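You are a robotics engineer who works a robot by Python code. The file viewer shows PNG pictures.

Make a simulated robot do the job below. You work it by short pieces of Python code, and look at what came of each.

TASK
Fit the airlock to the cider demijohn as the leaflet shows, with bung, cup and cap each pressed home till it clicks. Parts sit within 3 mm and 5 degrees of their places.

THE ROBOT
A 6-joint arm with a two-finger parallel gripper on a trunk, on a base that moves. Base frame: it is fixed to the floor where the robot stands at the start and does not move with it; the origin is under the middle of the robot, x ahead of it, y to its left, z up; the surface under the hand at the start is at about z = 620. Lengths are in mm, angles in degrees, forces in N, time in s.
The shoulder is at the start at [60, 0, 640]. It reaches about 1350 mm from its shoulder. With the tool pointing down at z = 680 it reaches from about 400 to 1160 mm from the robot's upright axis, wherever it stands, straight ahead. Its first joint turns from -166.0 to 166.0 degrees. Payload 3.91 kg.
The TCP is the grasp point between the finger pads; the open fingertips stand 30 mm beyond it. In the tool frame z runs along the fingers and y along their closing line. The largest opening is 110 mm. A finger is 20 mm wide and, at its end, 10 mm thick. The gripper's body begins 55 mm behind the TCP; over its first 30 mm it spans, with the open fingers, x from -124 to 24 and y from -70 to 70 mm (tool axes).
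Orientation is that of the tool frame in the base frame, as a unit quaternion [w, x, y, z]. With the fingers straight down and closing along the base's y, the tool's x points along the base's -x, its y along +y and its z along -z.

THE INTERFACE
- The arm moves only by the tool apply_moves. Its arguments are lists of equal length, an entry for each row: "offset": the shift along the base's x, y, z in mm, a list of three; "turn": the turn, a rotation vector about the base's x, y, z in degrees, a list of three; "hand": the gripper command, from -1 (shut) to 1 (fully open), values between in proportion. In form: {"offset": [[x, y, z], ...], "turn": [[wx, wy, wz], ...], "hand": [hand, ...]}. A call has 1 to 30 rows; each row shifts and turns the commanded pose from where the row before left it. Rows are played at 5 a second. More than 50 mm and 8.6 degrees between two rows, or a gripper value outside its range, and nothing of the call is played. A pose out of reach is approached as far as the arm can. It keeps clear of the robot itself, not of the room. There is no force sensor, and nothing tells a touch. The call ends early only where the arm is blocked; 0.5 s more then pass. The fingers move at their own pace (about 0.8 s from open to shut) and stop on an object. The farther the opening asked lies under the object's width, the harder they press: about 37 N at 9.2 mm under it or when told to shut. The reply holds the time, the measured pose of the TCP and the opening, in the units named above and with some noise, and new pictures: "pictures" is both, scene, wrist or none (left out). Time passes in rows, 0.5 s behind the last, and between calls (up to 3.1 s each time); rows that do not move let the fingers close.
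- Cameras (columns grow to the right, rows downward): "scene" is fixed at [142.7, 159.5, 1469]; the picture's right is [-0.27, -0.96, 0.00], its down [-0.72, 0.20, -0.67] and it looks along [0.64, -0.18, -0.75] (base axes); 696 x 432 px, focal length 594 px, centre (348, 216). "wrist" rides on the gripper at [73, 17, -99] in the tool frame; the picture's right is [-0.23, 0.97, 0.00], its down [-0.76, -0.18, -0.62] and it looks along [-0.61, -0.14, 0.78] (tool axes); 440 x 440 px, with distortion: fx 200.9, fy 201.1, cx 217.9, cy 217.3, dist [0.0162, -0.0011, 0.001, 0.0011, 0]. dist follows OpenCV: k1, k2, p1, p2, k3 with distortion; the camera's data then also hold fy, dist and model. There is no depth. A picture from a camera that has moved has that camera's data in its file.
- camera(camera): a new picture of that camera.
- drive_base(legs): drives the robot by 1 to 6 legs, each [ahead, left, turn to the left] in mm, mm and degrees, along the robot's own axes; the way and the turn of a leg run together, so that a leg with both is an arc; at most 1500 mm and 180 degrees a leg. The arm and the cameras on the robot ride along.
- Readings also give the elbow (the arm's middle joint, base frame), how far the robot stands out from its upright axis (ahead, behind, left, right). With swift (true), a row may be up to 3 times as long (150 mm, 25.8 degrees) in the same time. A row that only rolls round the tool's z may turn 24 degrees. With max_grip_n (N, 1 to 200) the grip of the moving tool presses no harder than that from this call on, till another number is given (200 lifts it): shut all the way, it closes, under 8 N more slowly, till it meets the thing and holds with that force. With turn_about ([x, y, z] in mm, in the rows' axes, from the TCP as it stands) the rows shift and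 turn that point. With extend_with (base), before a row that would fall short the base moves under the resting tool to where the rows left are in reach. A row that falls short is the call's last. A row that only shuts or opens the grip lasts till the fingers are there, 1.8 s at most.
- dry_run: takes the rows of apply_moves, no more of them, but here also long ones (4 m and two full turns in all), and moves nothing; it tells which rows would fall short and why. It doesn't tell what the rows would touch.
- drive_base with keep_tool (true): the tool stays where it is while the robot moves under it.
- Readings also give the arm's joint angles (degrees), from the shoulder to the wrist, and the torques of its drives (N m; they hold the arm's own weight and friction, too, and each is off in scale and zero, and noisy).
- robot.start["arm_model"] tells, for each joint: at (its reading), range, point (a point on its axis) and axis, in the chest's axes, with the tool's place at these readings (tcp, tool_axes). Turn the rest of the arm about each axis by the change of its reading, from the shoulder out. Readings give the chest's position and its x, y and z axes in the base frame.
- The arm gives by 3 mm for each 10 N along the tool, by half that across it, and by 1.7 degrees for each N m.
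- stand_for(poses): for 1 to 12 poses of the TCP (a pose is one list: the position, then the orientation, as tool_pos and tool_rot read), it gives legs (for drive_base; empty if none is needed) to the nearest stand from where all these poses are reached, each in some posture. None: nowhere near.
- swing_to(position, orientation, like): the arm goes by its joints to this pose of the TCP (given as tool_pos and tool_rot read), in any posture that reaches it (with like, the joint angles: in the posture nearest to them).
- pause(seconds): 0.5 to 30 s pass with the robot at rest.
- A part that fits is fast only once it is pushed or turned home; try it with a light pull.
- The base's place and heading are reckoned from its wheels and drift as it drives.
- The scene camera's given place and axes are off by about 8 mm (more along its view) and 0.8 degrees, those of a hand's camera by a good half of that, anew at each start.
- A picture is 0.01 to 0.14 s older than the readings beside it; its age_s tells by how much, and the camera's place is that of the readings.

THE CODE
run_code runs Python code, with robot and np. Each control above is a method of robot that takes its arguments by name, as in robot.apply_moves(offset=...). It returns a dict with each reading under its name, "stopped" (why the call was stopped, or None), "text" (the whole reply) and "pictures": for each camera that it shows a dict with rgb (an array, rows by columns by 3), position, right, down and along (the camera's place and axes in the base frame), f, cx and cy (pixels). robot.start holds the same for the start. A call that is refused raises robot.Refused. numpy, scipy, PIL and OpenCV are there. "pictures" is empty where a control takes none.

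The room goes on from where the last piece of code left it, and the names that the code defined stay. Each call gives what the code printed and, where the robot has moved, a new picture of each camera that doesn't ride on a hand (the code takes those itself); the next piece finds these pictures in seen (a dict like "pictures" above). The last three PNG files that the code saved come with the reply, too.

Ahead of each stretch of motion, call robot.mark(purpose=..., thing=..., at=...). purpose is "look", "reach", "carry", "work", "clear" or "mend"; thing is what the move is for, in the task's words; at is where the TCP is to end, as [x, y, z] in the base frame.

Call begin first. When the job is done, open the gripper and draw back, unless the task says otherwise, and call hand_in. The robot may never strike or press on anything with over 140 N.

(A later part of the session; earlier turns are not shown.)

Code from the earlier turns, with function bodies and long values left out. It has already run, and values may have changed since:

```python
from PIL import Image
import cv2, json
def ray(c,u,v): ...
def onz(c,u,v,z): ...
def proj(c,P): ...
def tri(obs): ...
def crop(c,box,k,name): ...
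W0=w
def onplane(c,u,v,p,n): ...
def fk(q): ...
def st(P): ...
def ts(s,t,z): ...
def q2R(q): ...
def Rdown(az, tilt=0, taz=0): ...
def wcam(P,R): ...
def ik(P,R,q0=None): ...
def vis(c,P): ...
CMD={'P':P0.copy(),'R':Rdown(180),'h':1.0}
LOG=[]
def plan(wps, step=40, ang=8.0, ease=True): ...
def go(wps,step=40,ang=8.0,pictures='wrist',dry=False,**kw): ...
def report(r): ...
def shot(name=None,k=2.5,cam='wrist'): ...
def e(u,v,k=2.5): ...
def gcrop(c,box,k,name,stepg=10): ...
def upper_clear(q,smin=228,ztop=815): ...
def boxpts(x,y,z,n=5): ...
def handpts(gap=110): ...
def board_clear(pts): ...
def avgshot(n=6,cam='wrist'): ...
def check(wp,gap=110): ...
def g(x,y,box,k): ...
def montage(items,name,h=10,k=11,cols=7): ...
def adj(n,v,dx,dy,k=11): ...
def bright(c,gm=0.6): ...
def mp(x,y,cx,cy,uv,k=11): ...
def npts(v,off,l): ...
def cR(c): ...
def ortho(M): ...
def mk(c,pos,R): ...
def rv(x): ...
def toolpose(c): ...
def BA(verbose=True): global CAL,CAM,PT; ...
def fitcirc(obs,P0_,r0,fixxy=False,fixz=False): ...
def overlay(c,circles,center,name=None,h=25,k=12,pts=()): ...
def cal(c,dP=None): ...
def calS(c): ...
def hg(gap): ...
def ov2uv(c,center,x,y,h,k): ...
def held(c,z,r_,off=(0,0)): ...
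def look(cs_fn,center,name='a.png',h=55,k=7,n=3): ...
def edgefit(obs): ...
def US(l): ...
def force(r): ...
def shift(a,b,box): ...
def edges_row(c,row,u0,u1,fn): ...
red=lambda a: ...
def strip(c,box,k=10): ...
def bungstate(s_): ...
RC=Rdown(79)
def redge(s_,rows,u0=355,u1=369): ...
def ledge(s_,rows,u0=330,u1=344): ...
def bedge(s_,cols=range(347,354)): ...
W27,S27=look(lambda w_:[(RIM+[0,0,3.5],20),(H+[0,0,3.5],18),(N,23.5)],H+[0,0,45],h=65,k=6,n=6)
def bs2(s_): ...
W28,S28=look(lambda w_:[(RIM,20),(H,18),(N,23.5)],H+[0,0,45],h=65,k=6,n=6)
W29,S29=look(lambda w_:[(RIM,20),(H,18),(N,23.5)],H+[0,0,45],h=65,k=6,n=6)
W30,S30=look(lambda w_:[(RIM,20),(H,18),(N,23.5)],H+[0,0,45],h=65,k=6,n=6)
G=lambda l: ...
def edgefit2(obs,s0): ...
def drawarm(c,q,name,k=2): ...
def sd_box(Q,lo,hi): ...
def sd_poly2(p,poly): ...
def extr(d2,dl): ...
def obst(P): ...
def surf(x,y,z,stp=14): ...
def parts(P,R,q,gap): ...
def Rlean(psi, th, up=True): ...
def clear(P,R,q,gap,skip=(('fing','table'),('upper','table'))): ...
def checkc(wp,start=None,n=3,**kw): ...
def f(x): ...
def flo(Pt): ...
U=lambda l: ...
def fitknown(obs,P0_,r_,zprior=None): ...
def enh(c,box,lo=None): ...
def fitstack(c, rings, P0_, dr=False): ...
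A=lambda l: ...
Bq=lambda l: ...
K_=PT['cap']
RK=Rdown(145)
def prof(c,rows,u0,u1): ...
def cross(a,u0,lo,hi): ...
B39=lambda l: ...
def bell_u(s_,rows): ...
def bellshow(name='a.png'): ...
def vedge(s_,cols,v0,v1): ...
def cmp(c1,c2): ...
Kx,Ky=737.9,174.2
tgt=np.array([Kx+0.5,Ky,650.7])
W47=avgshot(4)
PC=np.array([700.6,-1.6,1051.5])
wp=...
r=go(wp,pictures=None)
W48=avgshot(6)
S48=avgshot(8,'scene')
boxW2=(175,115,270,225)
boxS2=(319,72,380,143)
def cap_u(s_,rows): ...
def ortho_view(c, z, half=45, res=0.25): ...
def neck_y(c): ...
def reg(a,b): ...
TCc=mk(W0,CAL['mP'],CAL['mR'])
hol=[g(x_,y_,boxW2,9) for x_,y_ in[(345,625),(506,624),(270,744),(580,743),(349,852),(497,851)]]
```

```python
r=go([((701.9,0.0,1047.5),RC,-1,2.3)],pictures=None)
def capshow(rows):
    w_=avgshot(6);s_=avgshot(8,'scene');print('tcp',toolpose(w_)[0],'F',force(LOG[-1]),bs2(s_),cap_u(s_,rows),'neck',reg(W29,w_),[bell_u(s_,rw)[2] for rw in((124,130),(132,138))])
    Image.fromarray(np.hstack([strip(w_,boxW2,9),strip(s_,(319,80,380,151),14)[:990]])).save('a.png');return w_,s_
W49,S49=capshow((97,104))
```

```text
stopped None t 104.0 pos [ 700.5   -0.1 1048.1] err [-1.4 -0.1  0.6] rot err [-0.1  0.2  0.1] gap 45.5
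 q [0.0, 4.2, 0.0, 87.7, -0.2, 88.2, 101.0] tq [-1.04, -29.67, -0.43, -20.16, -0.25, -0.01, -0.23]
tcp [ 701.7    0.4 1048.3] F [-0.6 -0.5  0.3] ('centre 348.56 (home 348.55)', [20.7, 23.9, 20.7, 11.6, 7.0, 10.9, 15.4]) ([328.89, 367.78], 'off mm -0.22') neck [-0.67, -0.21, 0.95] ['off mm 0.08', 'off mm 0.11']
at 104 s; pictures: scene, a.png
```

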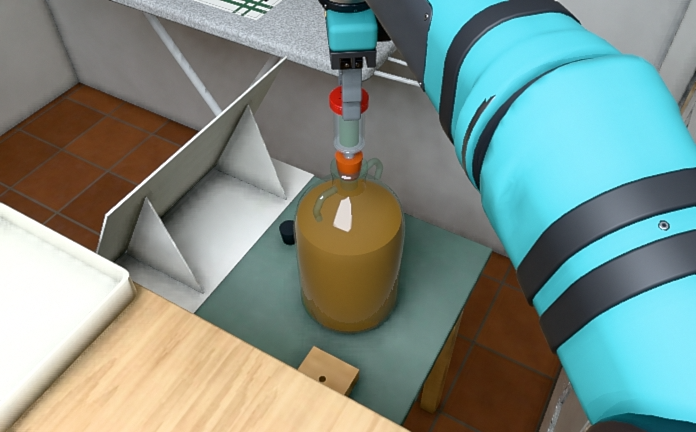

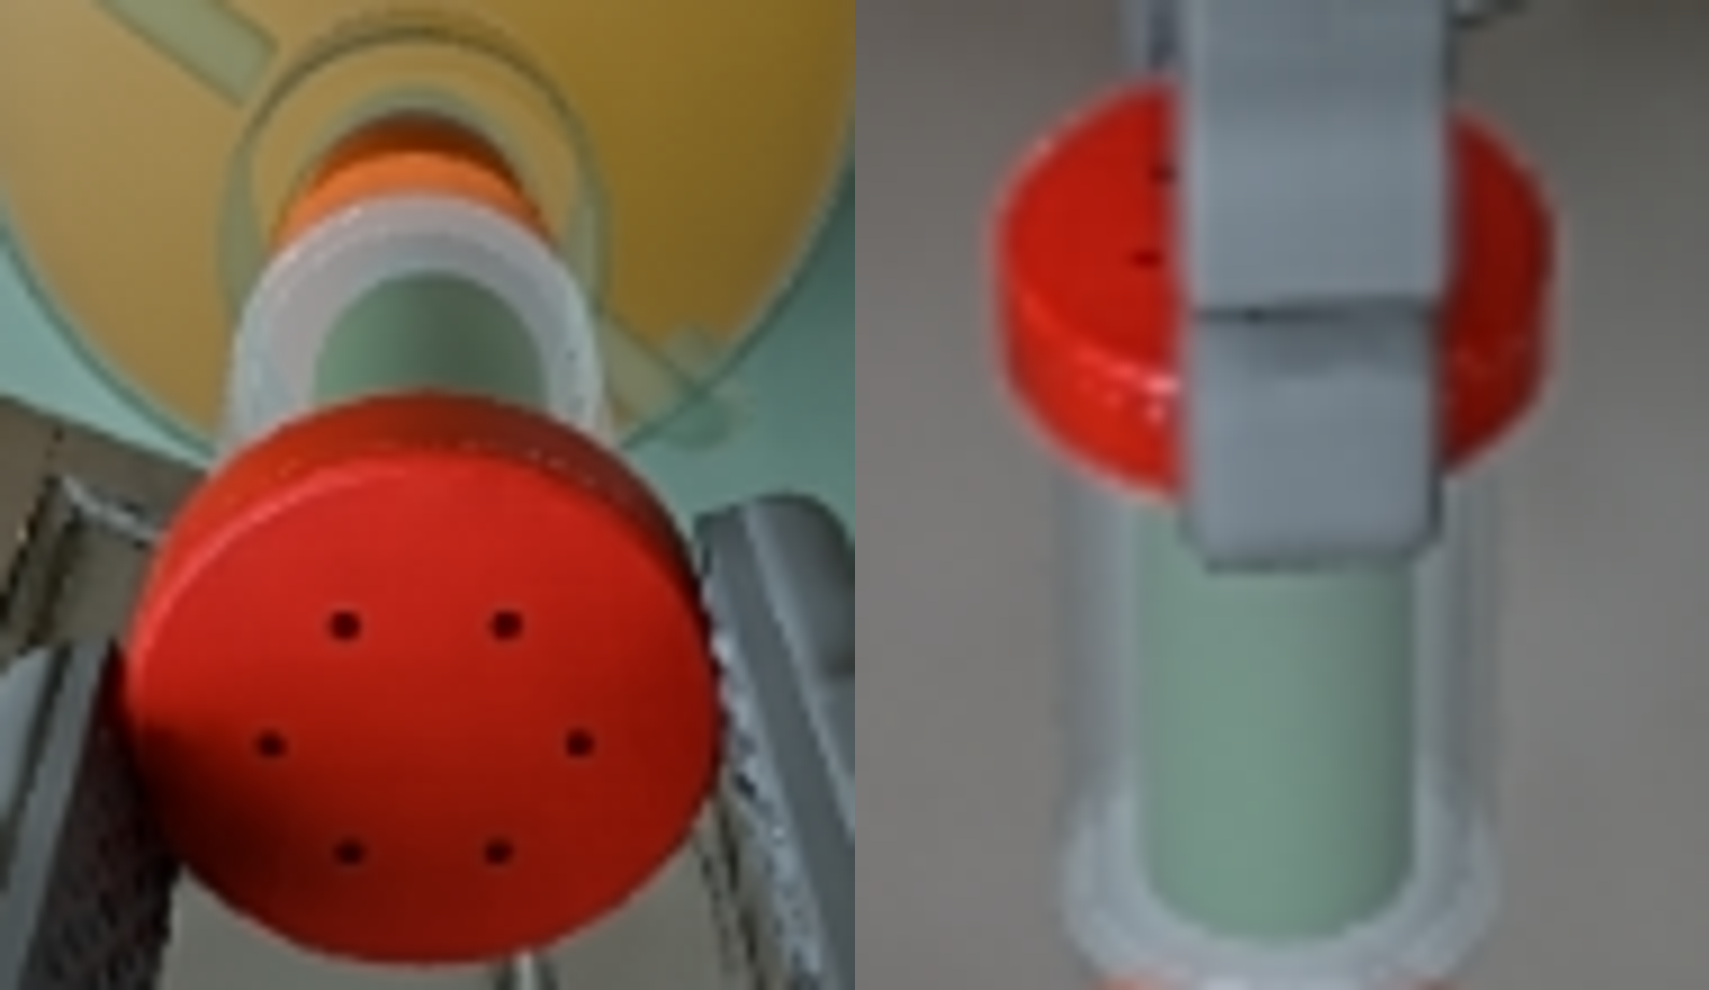

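```python
r=go([((701.4,-0.1,1040),RC,-1,2.0)],pictures=None);print(force(r))
n=0
while force(r)[2]<3 and n<4:
    r=go([(CMD['P']+[0,0,-1.5],RC,-1)],pictures=None);print(force(r));n+=1
W50,S50=capshow((102,109))
```

```text
stopped None t 105.0 pos [ 700.6    1.4 1041.2] err [-0.8  1.5  1.2] rot err [-0.1  0.2  0.1] gap 45.5
 q [-0.1, 4.1, 0.0, 88.5, -0.2, 87.5, 101.0] tq [-1.77, -30.54, -0.72, -19.8, -0.26, 0.16, -0.08]
[ 0.4 -0.7  0.2]
stopped None t 105.3 pos [ 700.5    1.4 1041.1] err [-0.9  1.5  2.6] rot err [-0.2  0.1  0.1] gap 45.5
 q [-0.1, 4.0, 0.0, 88.6, -0.3, 87.4, 101.1] tq [-1.79, -28.17, -0.95, -17.69, -0.16, 0.14, -0.12]
[ 0.3 -1.1  4. ]
tcp [ 700.9    0.4 1040.9] F [ 0.3 -1.1  4. ] ('centre 348.53 (home 348.55)', [20.9, 23.9, 21.0, 11.6, 7.3, 11.0, 15.3]) ([328.57, 367.3], 'off mm -0.68') neck [-0.07, -0.77, 0.97] ['off mm 0.10', 'off mm 0.10']
at 105 s; pictures: scene, a.png
```

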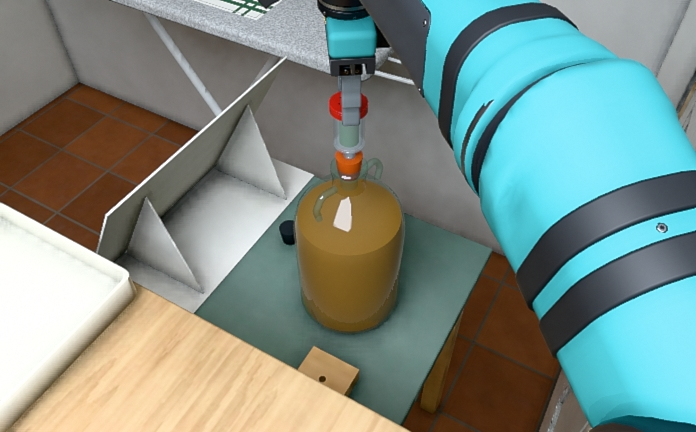

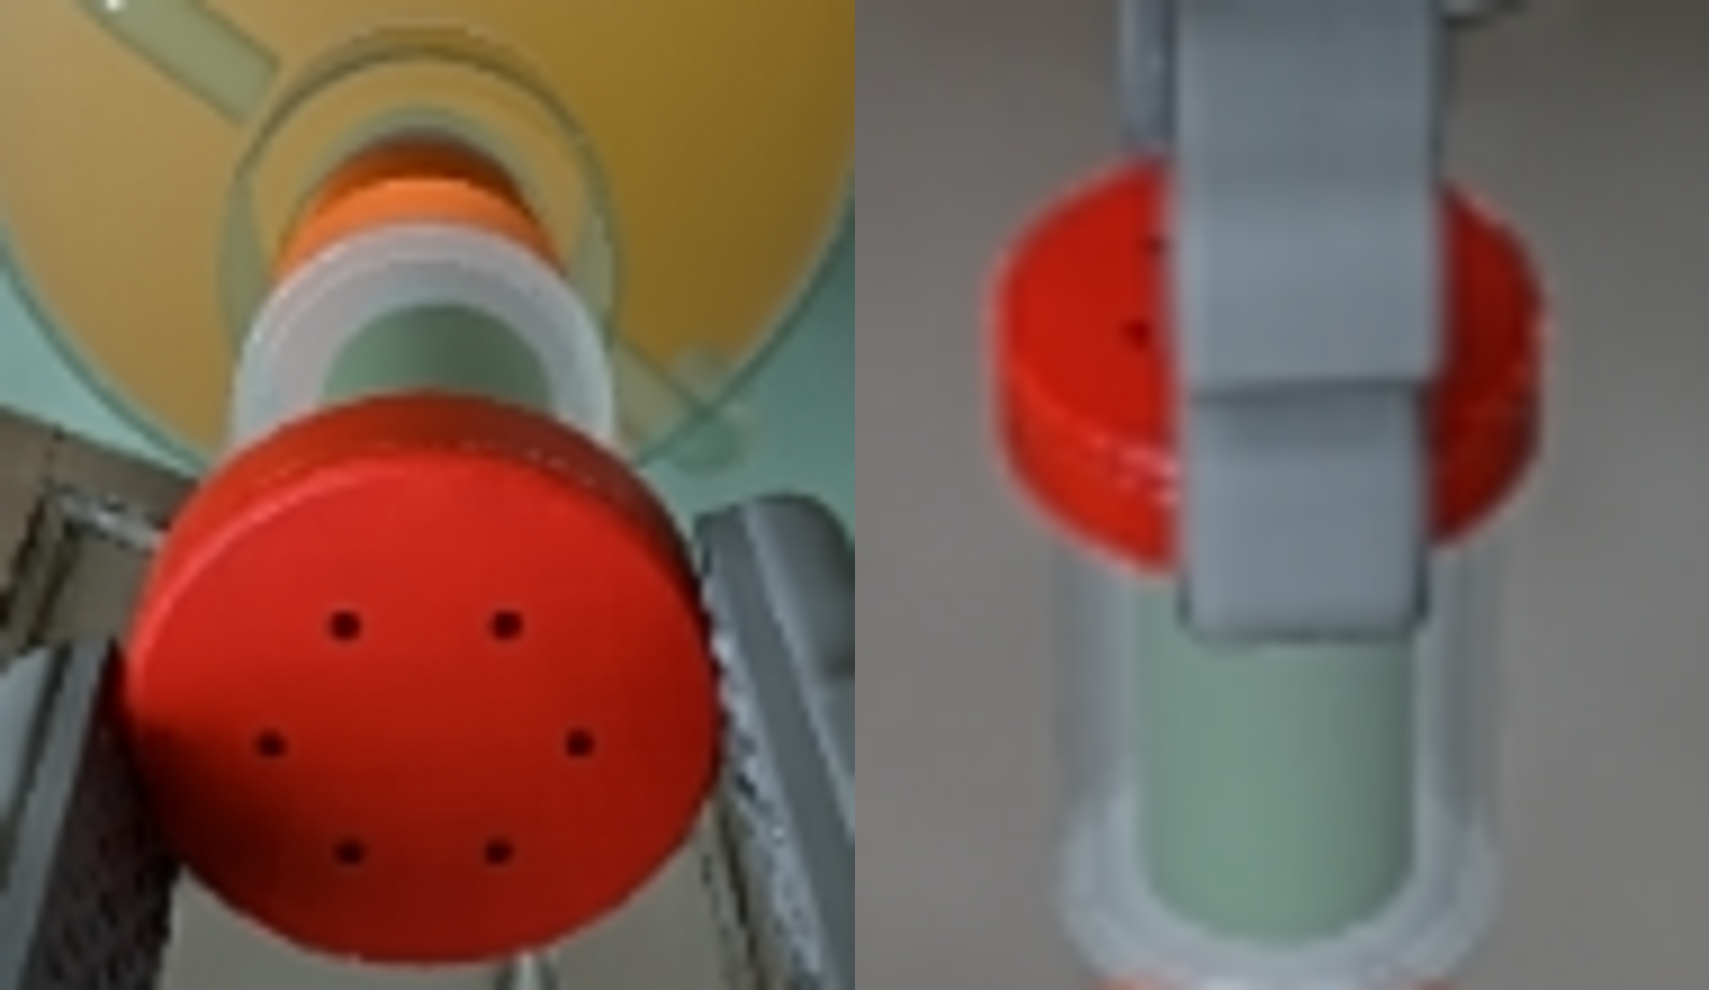

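```python
robot.mark(purpose='work',thing='red cap',at=[701.5,-1.0,1040])
r=go([((701.35,-1.05,1038.8),RC,-1)],pictures=None)
W51,S51=capshow((102,109))
```

```text
stopped None t 105.7 pos [ 700.7    1.  1041.1] err [-0.6  2.   2.3] rot err [-0.1  0.2  0.1] gap 45.5
 q [0.0, 4.1, 0.0, 88.5, -0.2, 87.4, 101.0] tq [0.22, -26.21, -0.59, -17.79, -0.55, -0.06, -0.09]
tcp [ 700.8    0.7 1040.8] F [-1.   1.1  5. ] ('centre 348.54 (home 348.55)', [20.7, 23.7, 20.9, 11.6, 7.3, 11.1, 15.1]) ([328.57, 367.3], 'off mm -0.69') neck [-0.04, -0.79, 0.97] ['off mm 0.12', 'off mm 0.09']
at 106 s; pictures: scene, a.png
```

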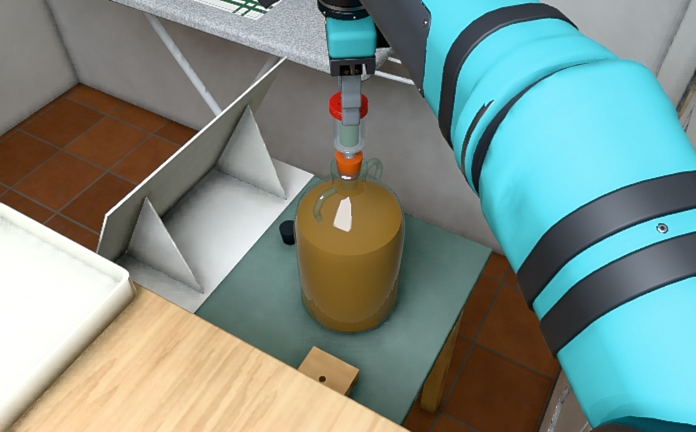

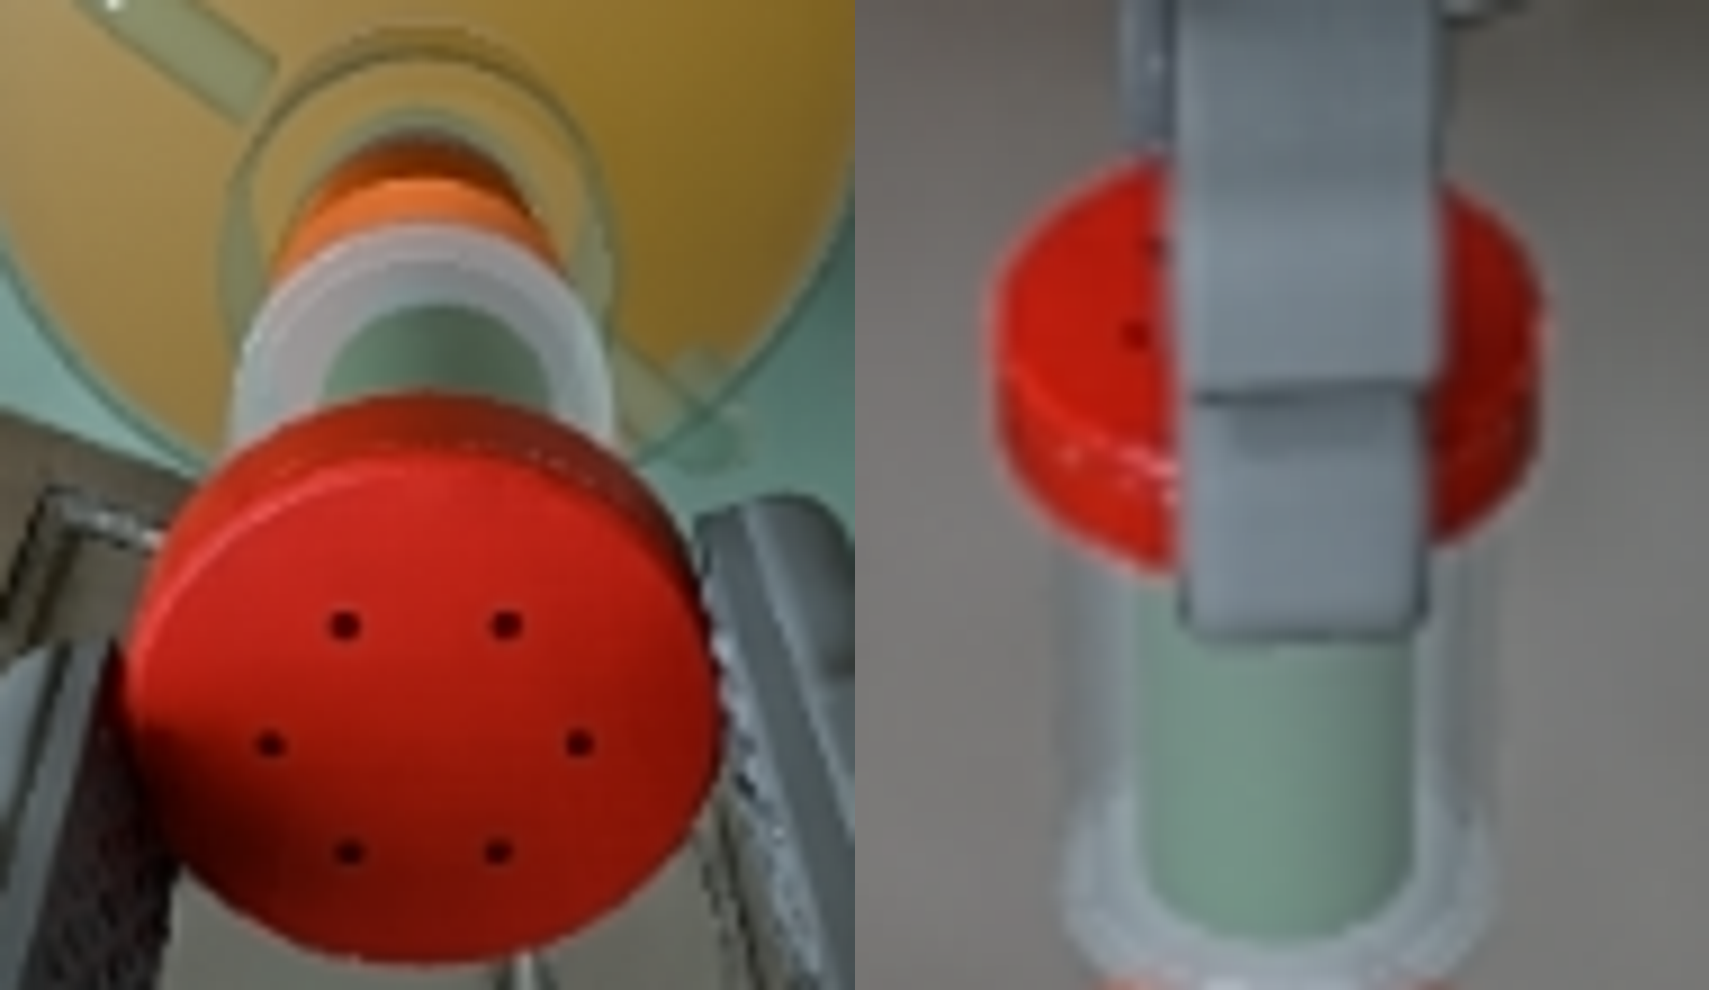

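```python
r=go([((701.4,-1.05,1040.6),RC,-1),((701.4,-1.05,1040.6),RC,-1),((701.45,-1.05,1038.3),RC,-1,1.2)],pictures=None)
W52,S52=capshow((102,109))
```

```text
stopped None t 106.7 pos [ 700.1   -0.7 1041.5] err [-1.4  0.4  3.2] rot err [-0.1  0.1  0.1] gap 45.5
 q [0.0, 4.1, 0.0, 88.6, -0.2, 87.4, 100.9] tq [0.21, -27.62, -0.35, -17.39, -0.43, 0.14, -0.13]
tcp [ 700.6    0.1 1042.1] F [0.3 0.6 4.7] ('centre 348.56 (home 348.55)', [20.4, 23.9, 21.0, 11.7, 7.3, 11.0, 15.3]) ([329.47, 367.94], 'off mm 0.22') neck [-0.4, -0.34, 0.97] ['off mm 0.18', 'off mm 0.12']
at 107 s; pictures: scene, a.png
```

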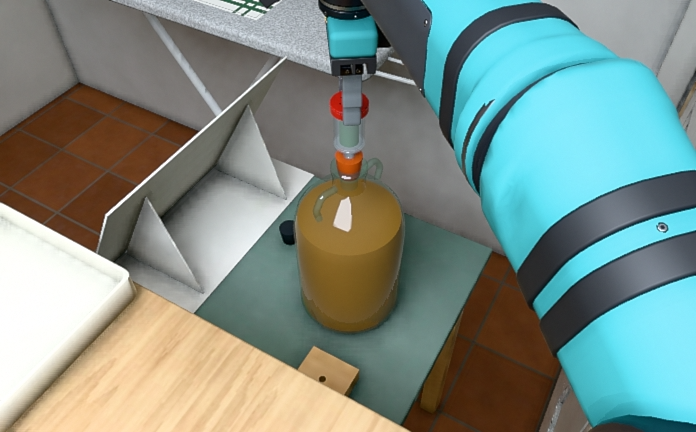

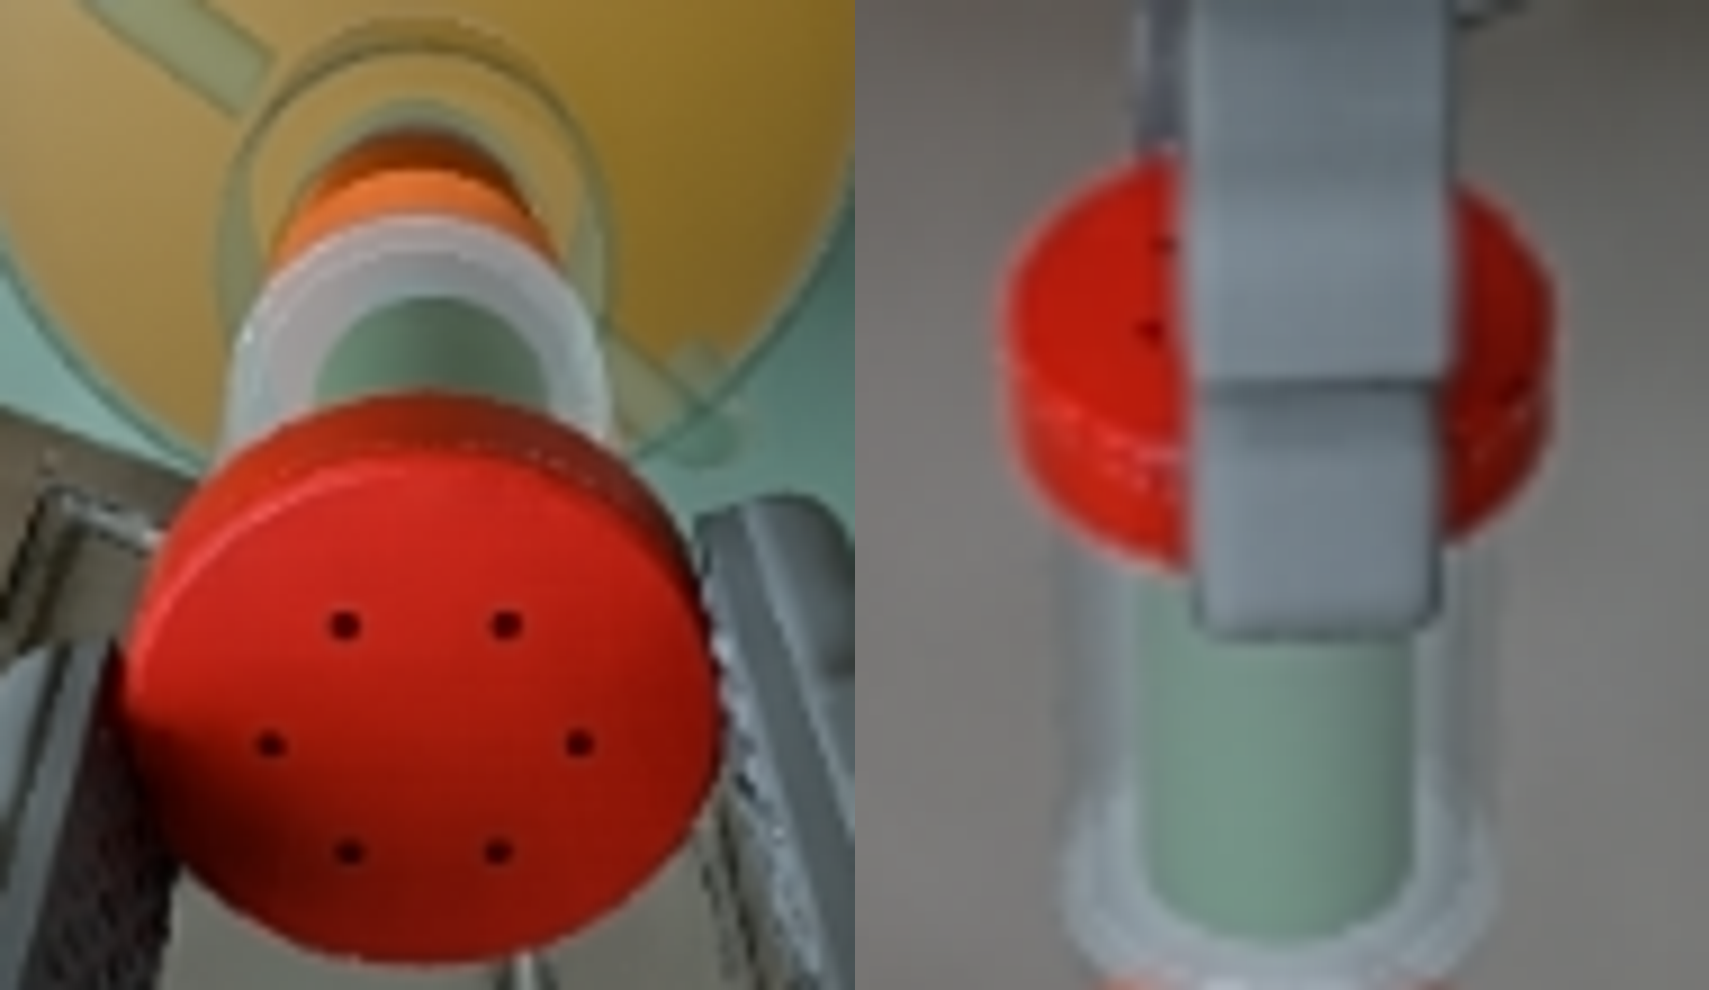

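```python
r=go([((701.5,-0.9,1033),RC,-1,1.4)],pictures=None)
W53,S53=capshow((102,109))
```

```text
stopped None t 107.7 pos [ 699.4   -1.  1040. ] err [-2.1 -0.1  7. ] rot err [-0.1  0.2  0.1] gap 45.5
 q [0.0, 4.2, 0.0, 88.6, -0.1, 87.3, 100.9] tq [-0.36, -19.83, -0.42, -12.41, -0.59, -0.29, -0.09]
tcp [ 701.     0.2 1040.8] F [-2.   1.  14.9] ('centre 348.56 (home 348.55)', [21.0, 23.6, 20.7, 11.6, 7.3, 11.1, 15.3]) ([328.94, 367.67], 'off mm -0.25') neck [-0.36, -0.56, 0.97] ['off mm 0.29', 'off mm 0.12']
at 108 s; pictures: scene, a.png
```

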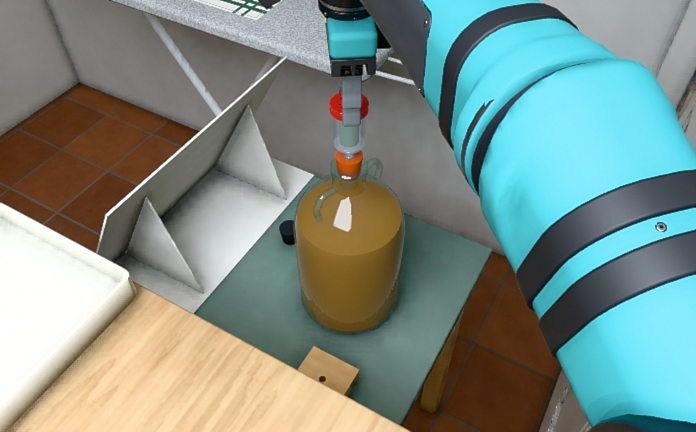

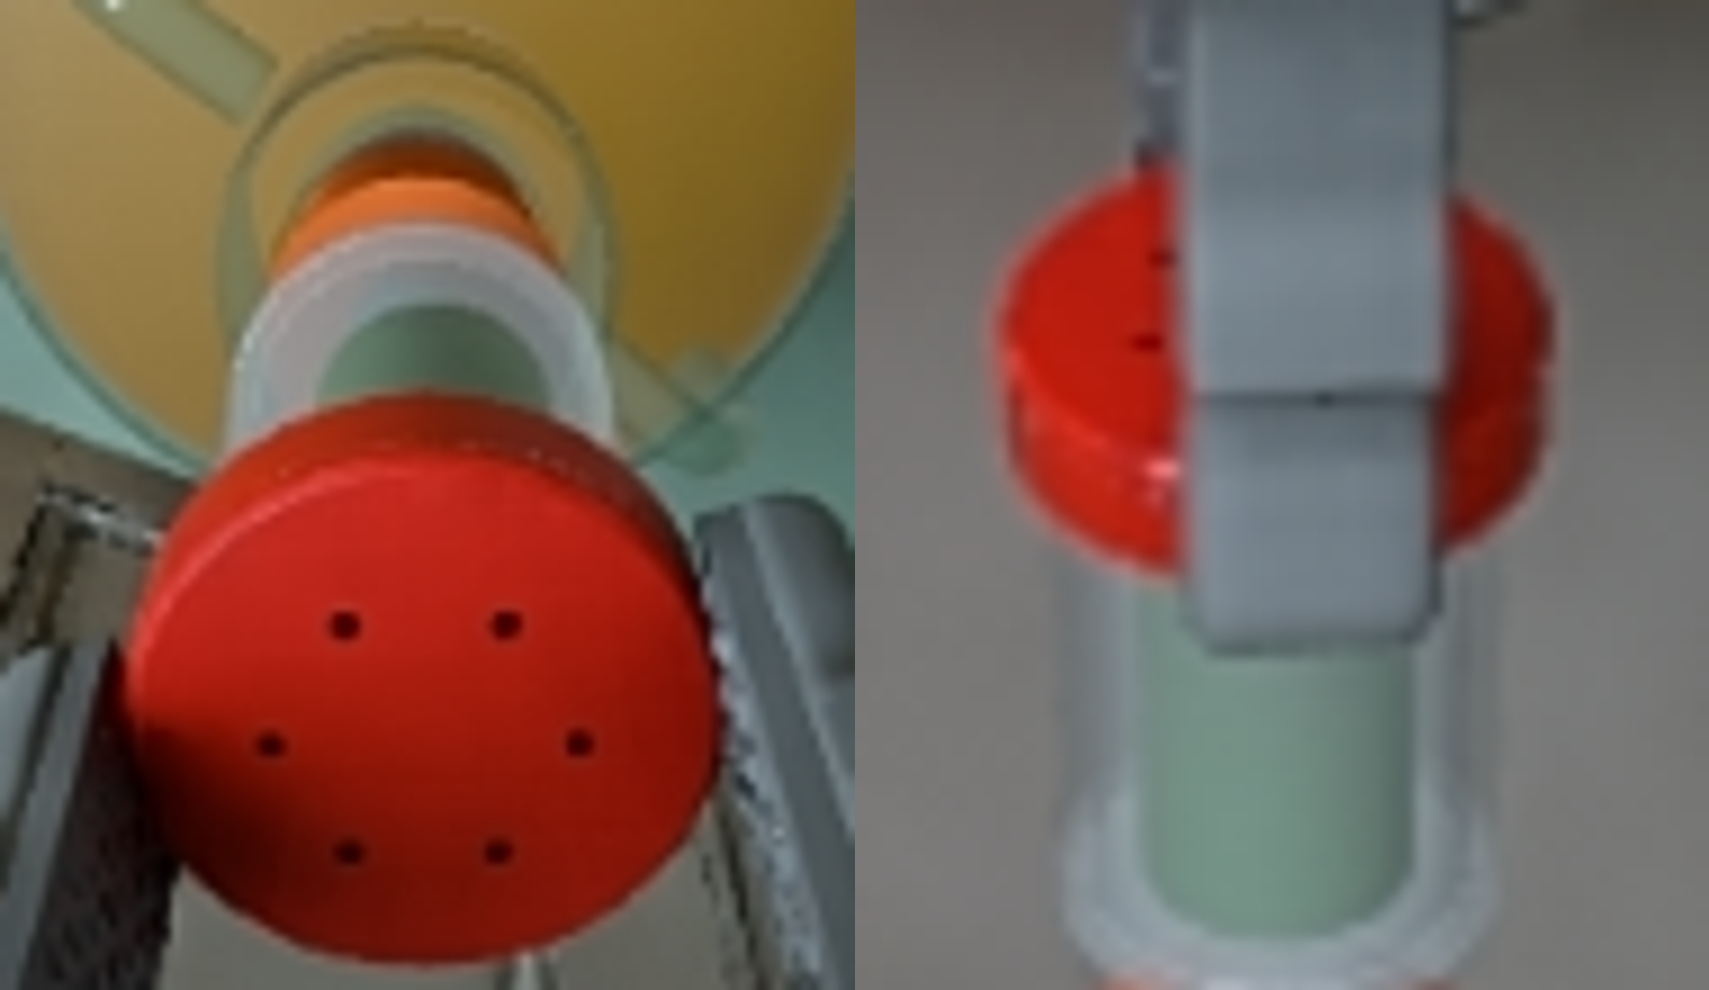

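```python
r=go([((701.0,-0.65,1027.5),RC,-1,1.4)],pictures=None)
W54,S54=capshow((102,109))
cb=(326,90,342,124);cb2=(362,90,372,120)
print(shift(S52,S53,cb),shift(S53,S54,cb))
```

```text
stopped None t 108.8 pos [ 699.2   -0.7 1039.9] err [-1.8 -0.  12.4] rot err [-0.2 -0.1 -0. ] gap 45.6
 q [0.0, 4.1, 0.0, 88.8, -0.2, 87.0, 101.0] tq [0.14, -11.23, -0.73, -3.72, -0.63, 0.67, -0.2]
tcp [ 700.6   -0.1 1041. ] F [ 2.3  1.4 29.9] ('centre 348.56 (home 348.55)', [20.7, 23.4, 20.7, 11.7, 7.3, 11.4, 15.3]) ([328.87, 367.62], 'off mm -0.32') neck [0.12, -0.47, 0.97] ['off mm 0.20', 'off mm 0.12']
[-0.36, 0.73, 0.97] [-0.14, 0.19, 0.98]
at 109 s; pictures: scene, a.png
```

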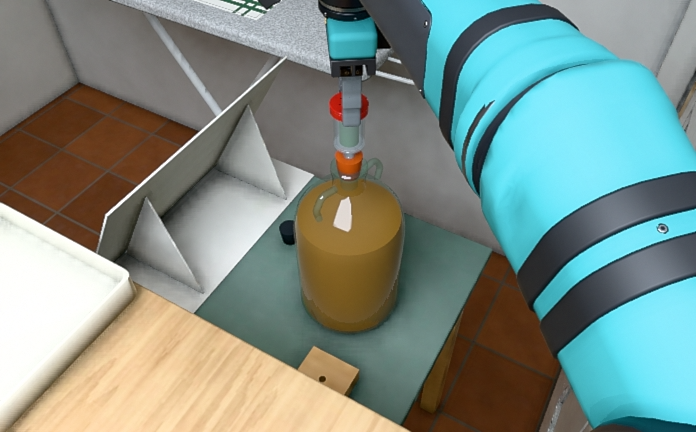

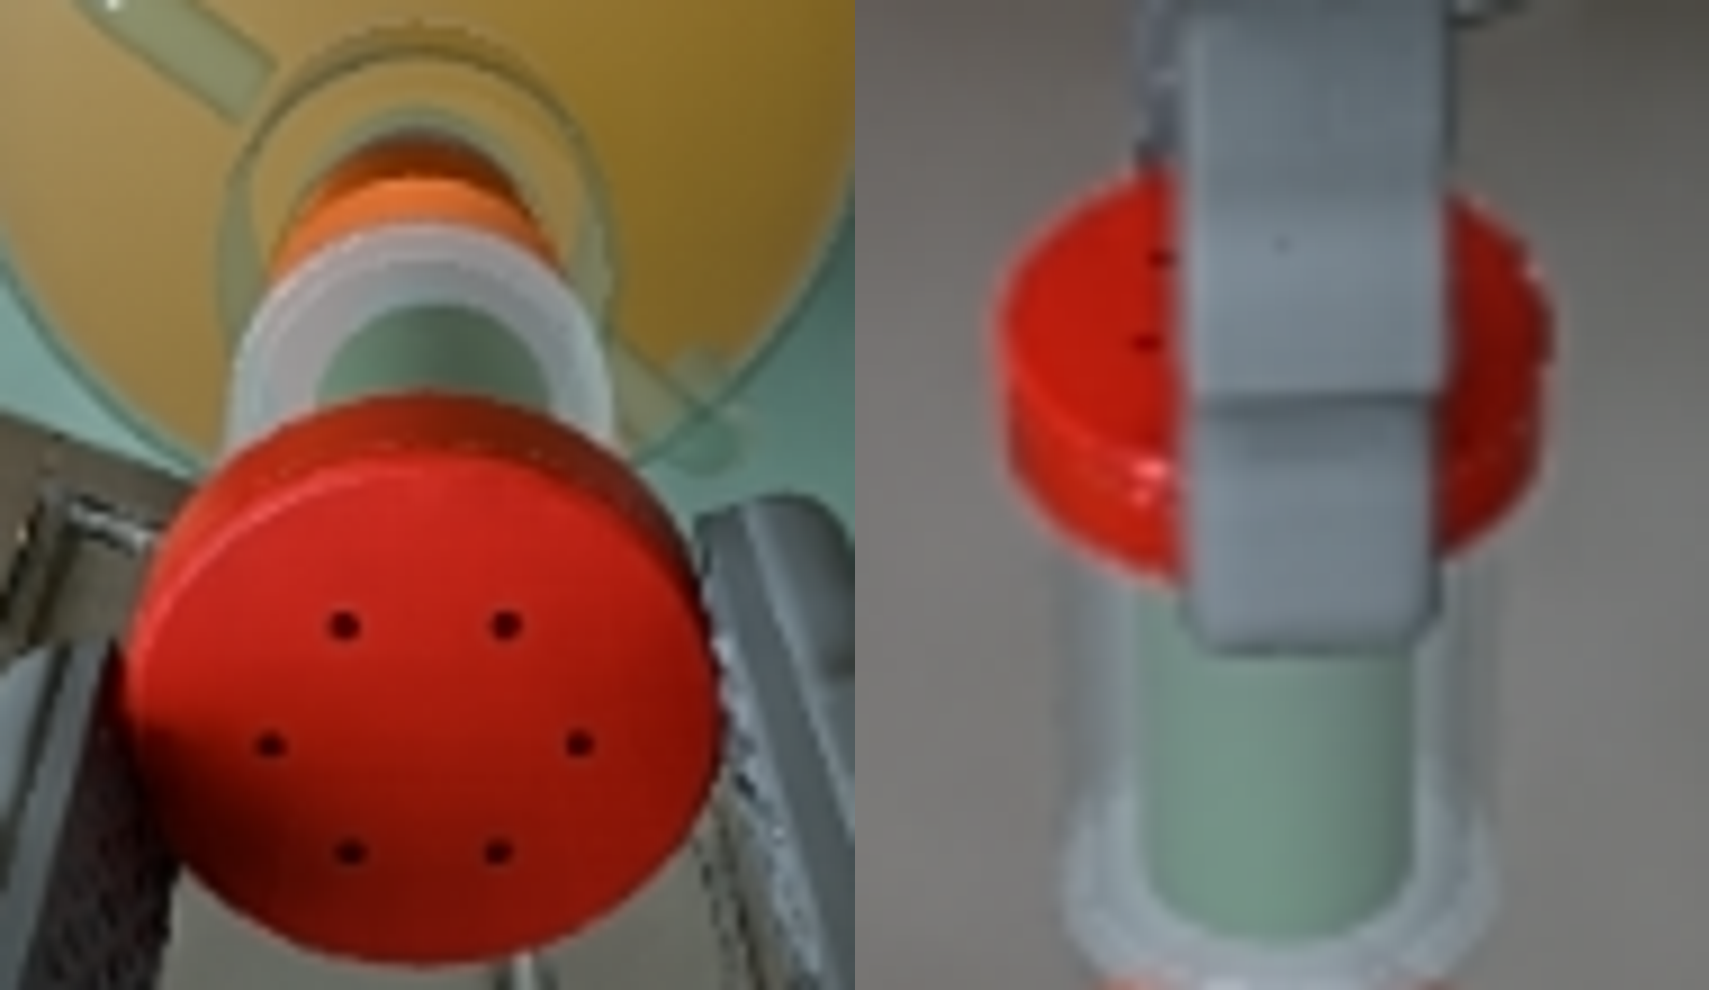

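```python
robot.mark(purpose='work',thing='red cap',at=[701.3,-0.4,1041.5])
r=go([((701.3,-0.4,1038),RC,-1,2.7),((701.3,-0.4,1041.7),RC,-1,1.3)],pictures=None)
W55,S55=capshow((102,109))
print(shift(S53,S55,cb))
```

```text
stopped None t 110.4 pos [ 701.1   -0.1 1042.5] err [-0.2  0.3  0.8] rot err [-0.2  0.3  0. ] gap 45.3
 q [-0.1, 4.1, 0.0, 88.4, -0.2, 87.5, 101.0] tq [-1.16, -30.33, -0.63, -20.54, -0.27, 0.05, -0.15]
tcp [ 701.3    1.2 1040.7] F [-0.3 -0.5 -0.5] ('centre 348.35 (home 348.55)', [18.3, 17.3, 11.7, 4.0, 4.3, 10.3, 15.3]) ([328.71, 367.26], 'off mm -0.63') neck [-1.13, -0.6, 0.96] ['off mm -0.11', 'off mm -0.26']
[-0.52, -0.95, 0.97]
at 110 s; pictures: scene, a.png
```

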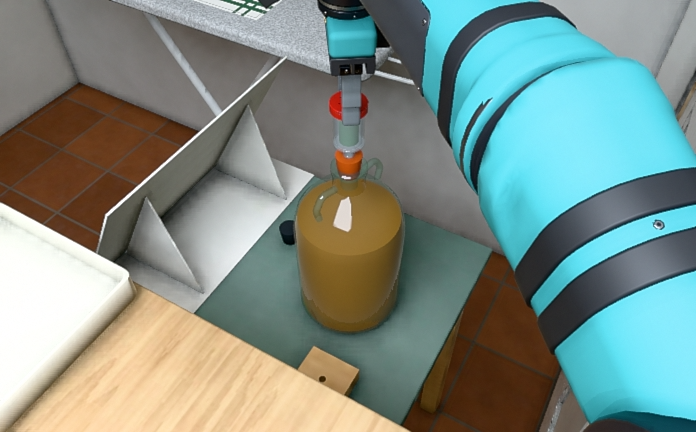

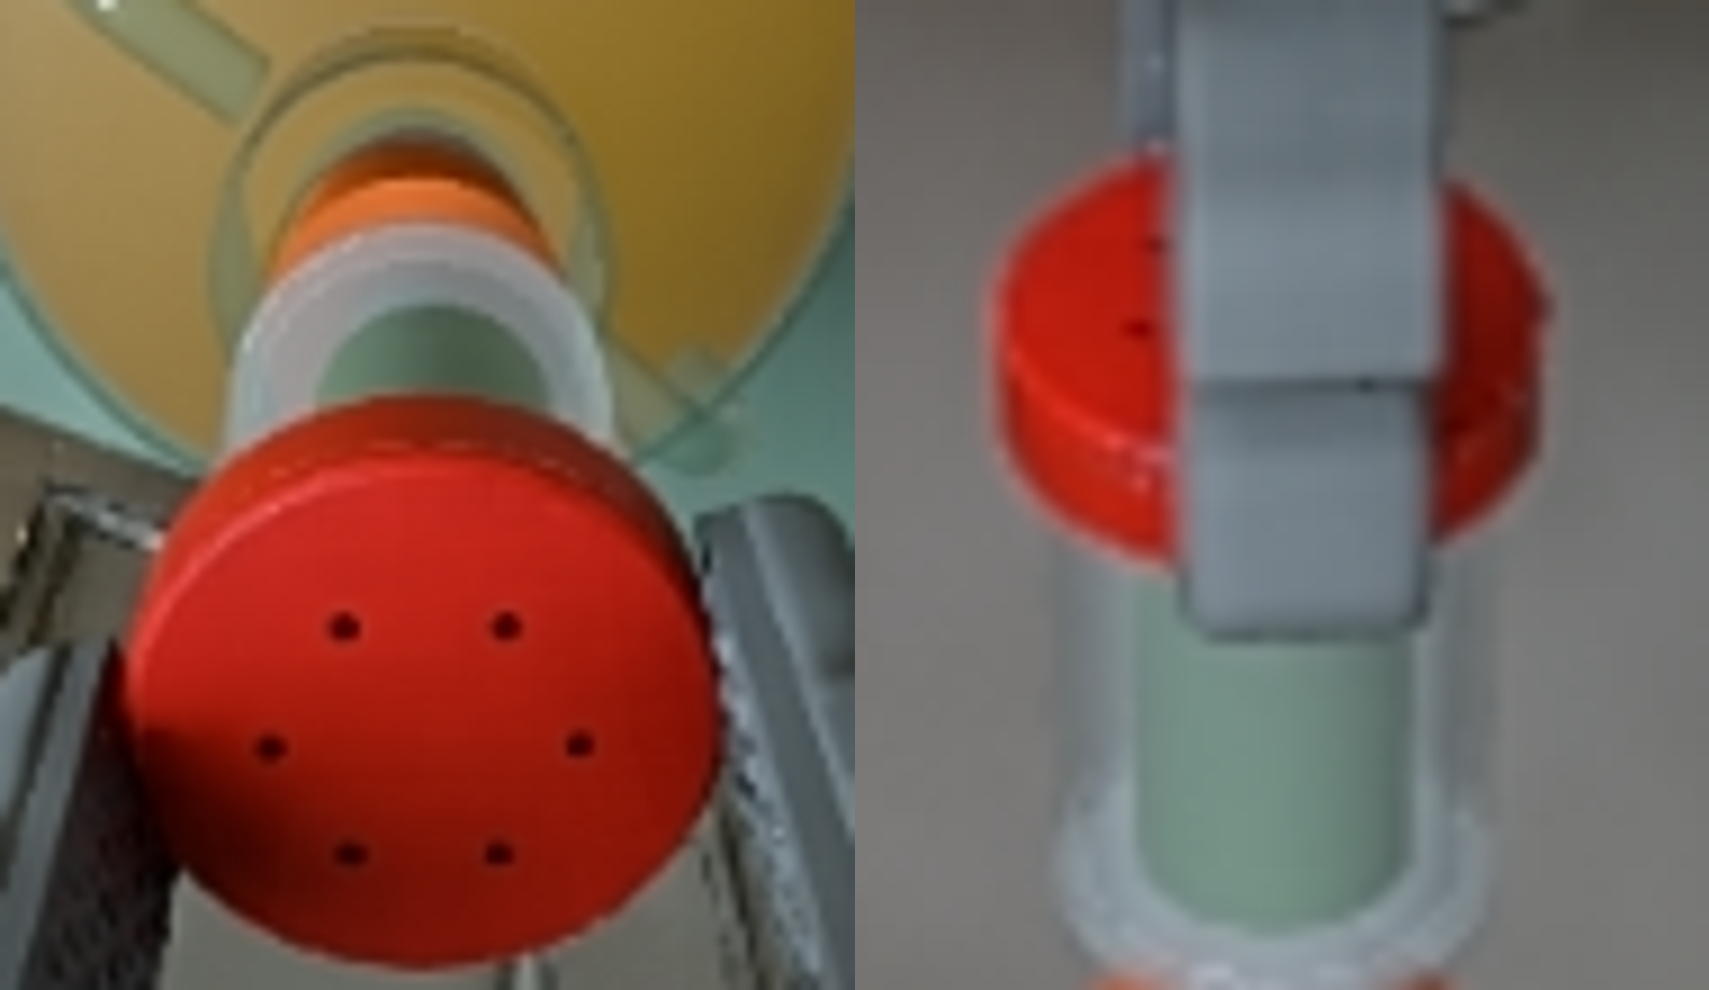

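```python
robot.mark(purpose='mend',thing='bung',at=[701.1,-0.8,1040])
x,y=701.1,-0.85
r=go([((x,y,1047),RC,-1,3),((x,y,1077),RC,-1,7.5),((x,y,1081),RC,-1,4),((x,y,1081),RC,-1),((x,y,1077),RC,-1,4),((x,y,1050),RC,-1,7),((x,y,1042),RC,-1,4)],pictures=None)
W56,S56=capshow((100,107))
```

```text
stopped None t 113.7 pos [ 700.7   -0.2 1042.7] err [-0.4  0.6  0.7] rot err [-0.2  0.3  0. ] gap 45.3
 q [0.0, 4.1, 0.0, 88.5, -0.2, 87.5, 101.0] tq [-1.18, -31.09, -0.88, -20.18, -0.37, 0.04, -0.1]
tcp [ 700.9    0.9 1041. ] F [-0.1 -0.1 -0.6] ('centre 348.58 (home 348.55)', [14.9, 11.4, 5.3, 0.3, 2.7, 10.0, 15.3]) ([328.87, 367.81], 'off mm -0.21') neck [-0.42, -0.07, 0.95] ['off mm 0.07', 'off mm 0.13']
at 114 s; pictures: scene, a.png
```

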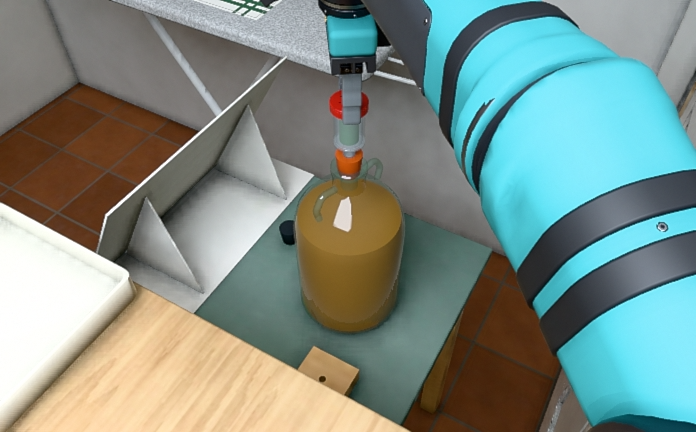

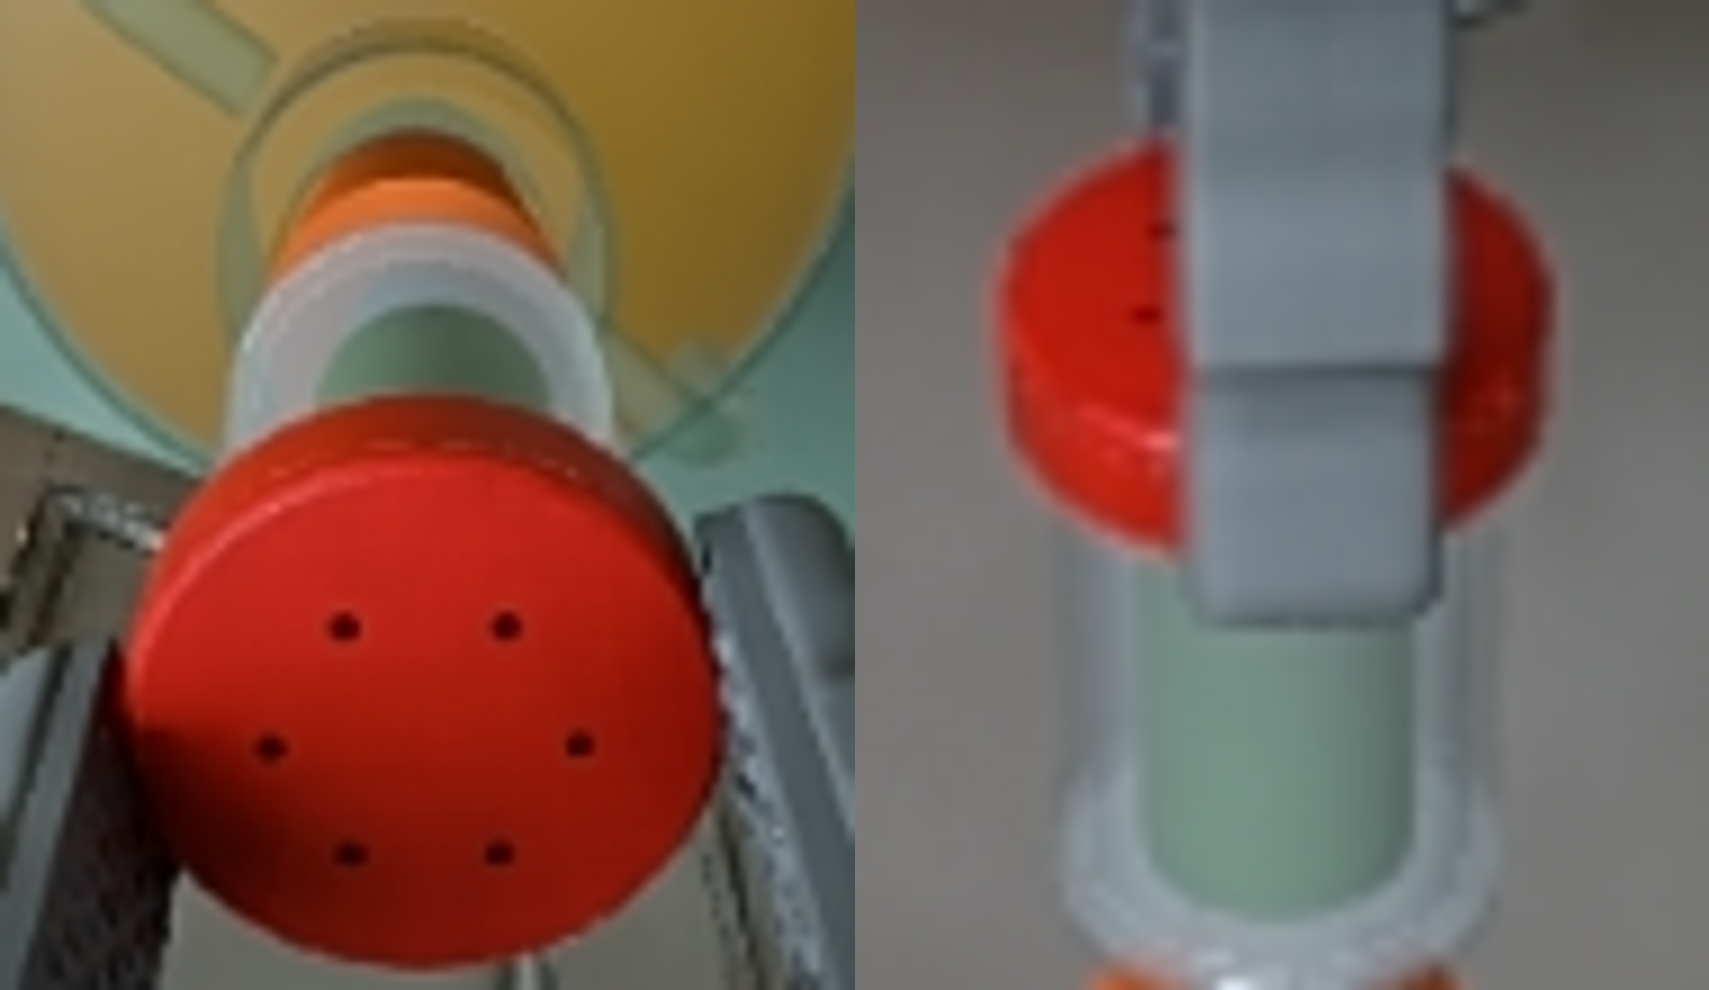

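```python
robot.mark(purpose='work',thing='bung',at=[701,-0.8,1040])
def stepz(z,gain=0.22,ff=(0,0)):
    Fq=force(LOG[-1]);d=np.clip(Fq[:2]*gain,-0.5,0.5)+ff
    r=robot.apply_moves(offset=[[d[0]/2,d[1]/2,(z-CMD['P'][2])/2]]*2,turn=[[0,0,0]]*2,hand=[CMD['h']]*2);LOG.append(r)
    CMD['P']=np.array([CMD['P'][0]+d[0],CMD['P'][1]+d[1],z]);s_=avgshot(5,'scene');b=bs2(s_)
    print('cmd',CMD['P'].round(2).tolist(),'z',r['tool_pos'][2],'F',force(r),'q5,6,7',r['joint torques'][4:],b[0][:13],b[1][2:5],r['stopped']);return force(r),b
stepz(1038.5,ff=(-0.25,0))
for z in (1035.5,1032.5,1030.3):
    Fq,b=stepz(z)
```

```text
cmd [700.82, -0.87, 1038.5] z 1041.1 F [-0.5 -0.8  4.3] q5,6,7 [-0.16, 0.01, -0.24] centre 348.59 [15.9, 6.4, 4.4] None
cmd [700.72, -1.05, 1035.5] z 1040.2 F [ 0.6  1.4 10.7] q5,6,7 [-0.65, 0.22, -0.23] centre 348.56 [24.0, 15.9, 10.0] None
cmd [700.86, -0.74, 1032.5] z 1040.1 F [-1.8  0.8 16.6] q5,6,7 [-0.54, -0.23, -0.08] centre 348.63 [24.3, 16.0, 10.1] None
cmd [700.45, -0.57, 1030.3] z 1040.1 F [ 1.3 -0.7 22.7] q5,6,7 [-0.21, 0.37, -0.07] centre 348.57 [20.7, 11.3, 7.6] None
at 116 s; pictures: scene
```

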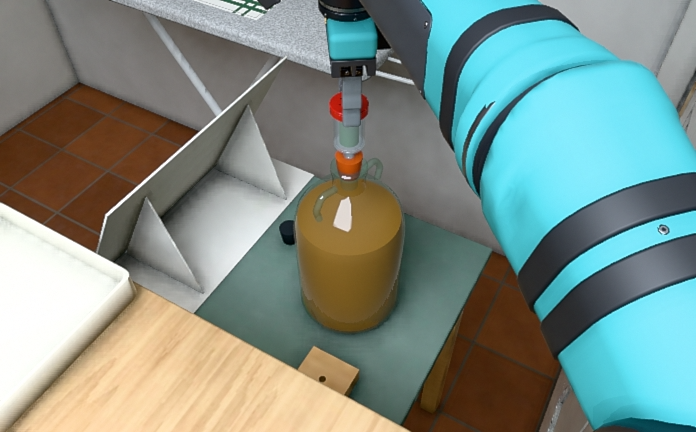

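```python
for z in (1032.8,1035.3,1037.6):
    Fq,b=stepz(z,gain=0.12)
    if abs(b[1][3]-11.6)>1.8: break
```

```text
cmd [700.61, -0.65, 1032.8] z 1040.1 F [ 1.2 -0.7 18.9] q5,6,7 [-0.22, 0.45, -0.12] centre 348.50 [21.0, 11.7, 7.3] None
cmd [700.75, -0.73, 1035.3] z 1040.1 F [ 0.5 -1.  11.2] q5,6,7 [-0.11, 0.29, -0.17] centre 348.56 [20.9, 11.4, 7.3] None
cmd [700.81, -0.85, 1037.6] z 1040.1 F [ 0.4 -0.6  8.4] q5,6,7 [-0.26, 0.25, -0.07] centre 348.55 [20.7, 11.7, 7.4] None
at 118 s; pictures: scene
```

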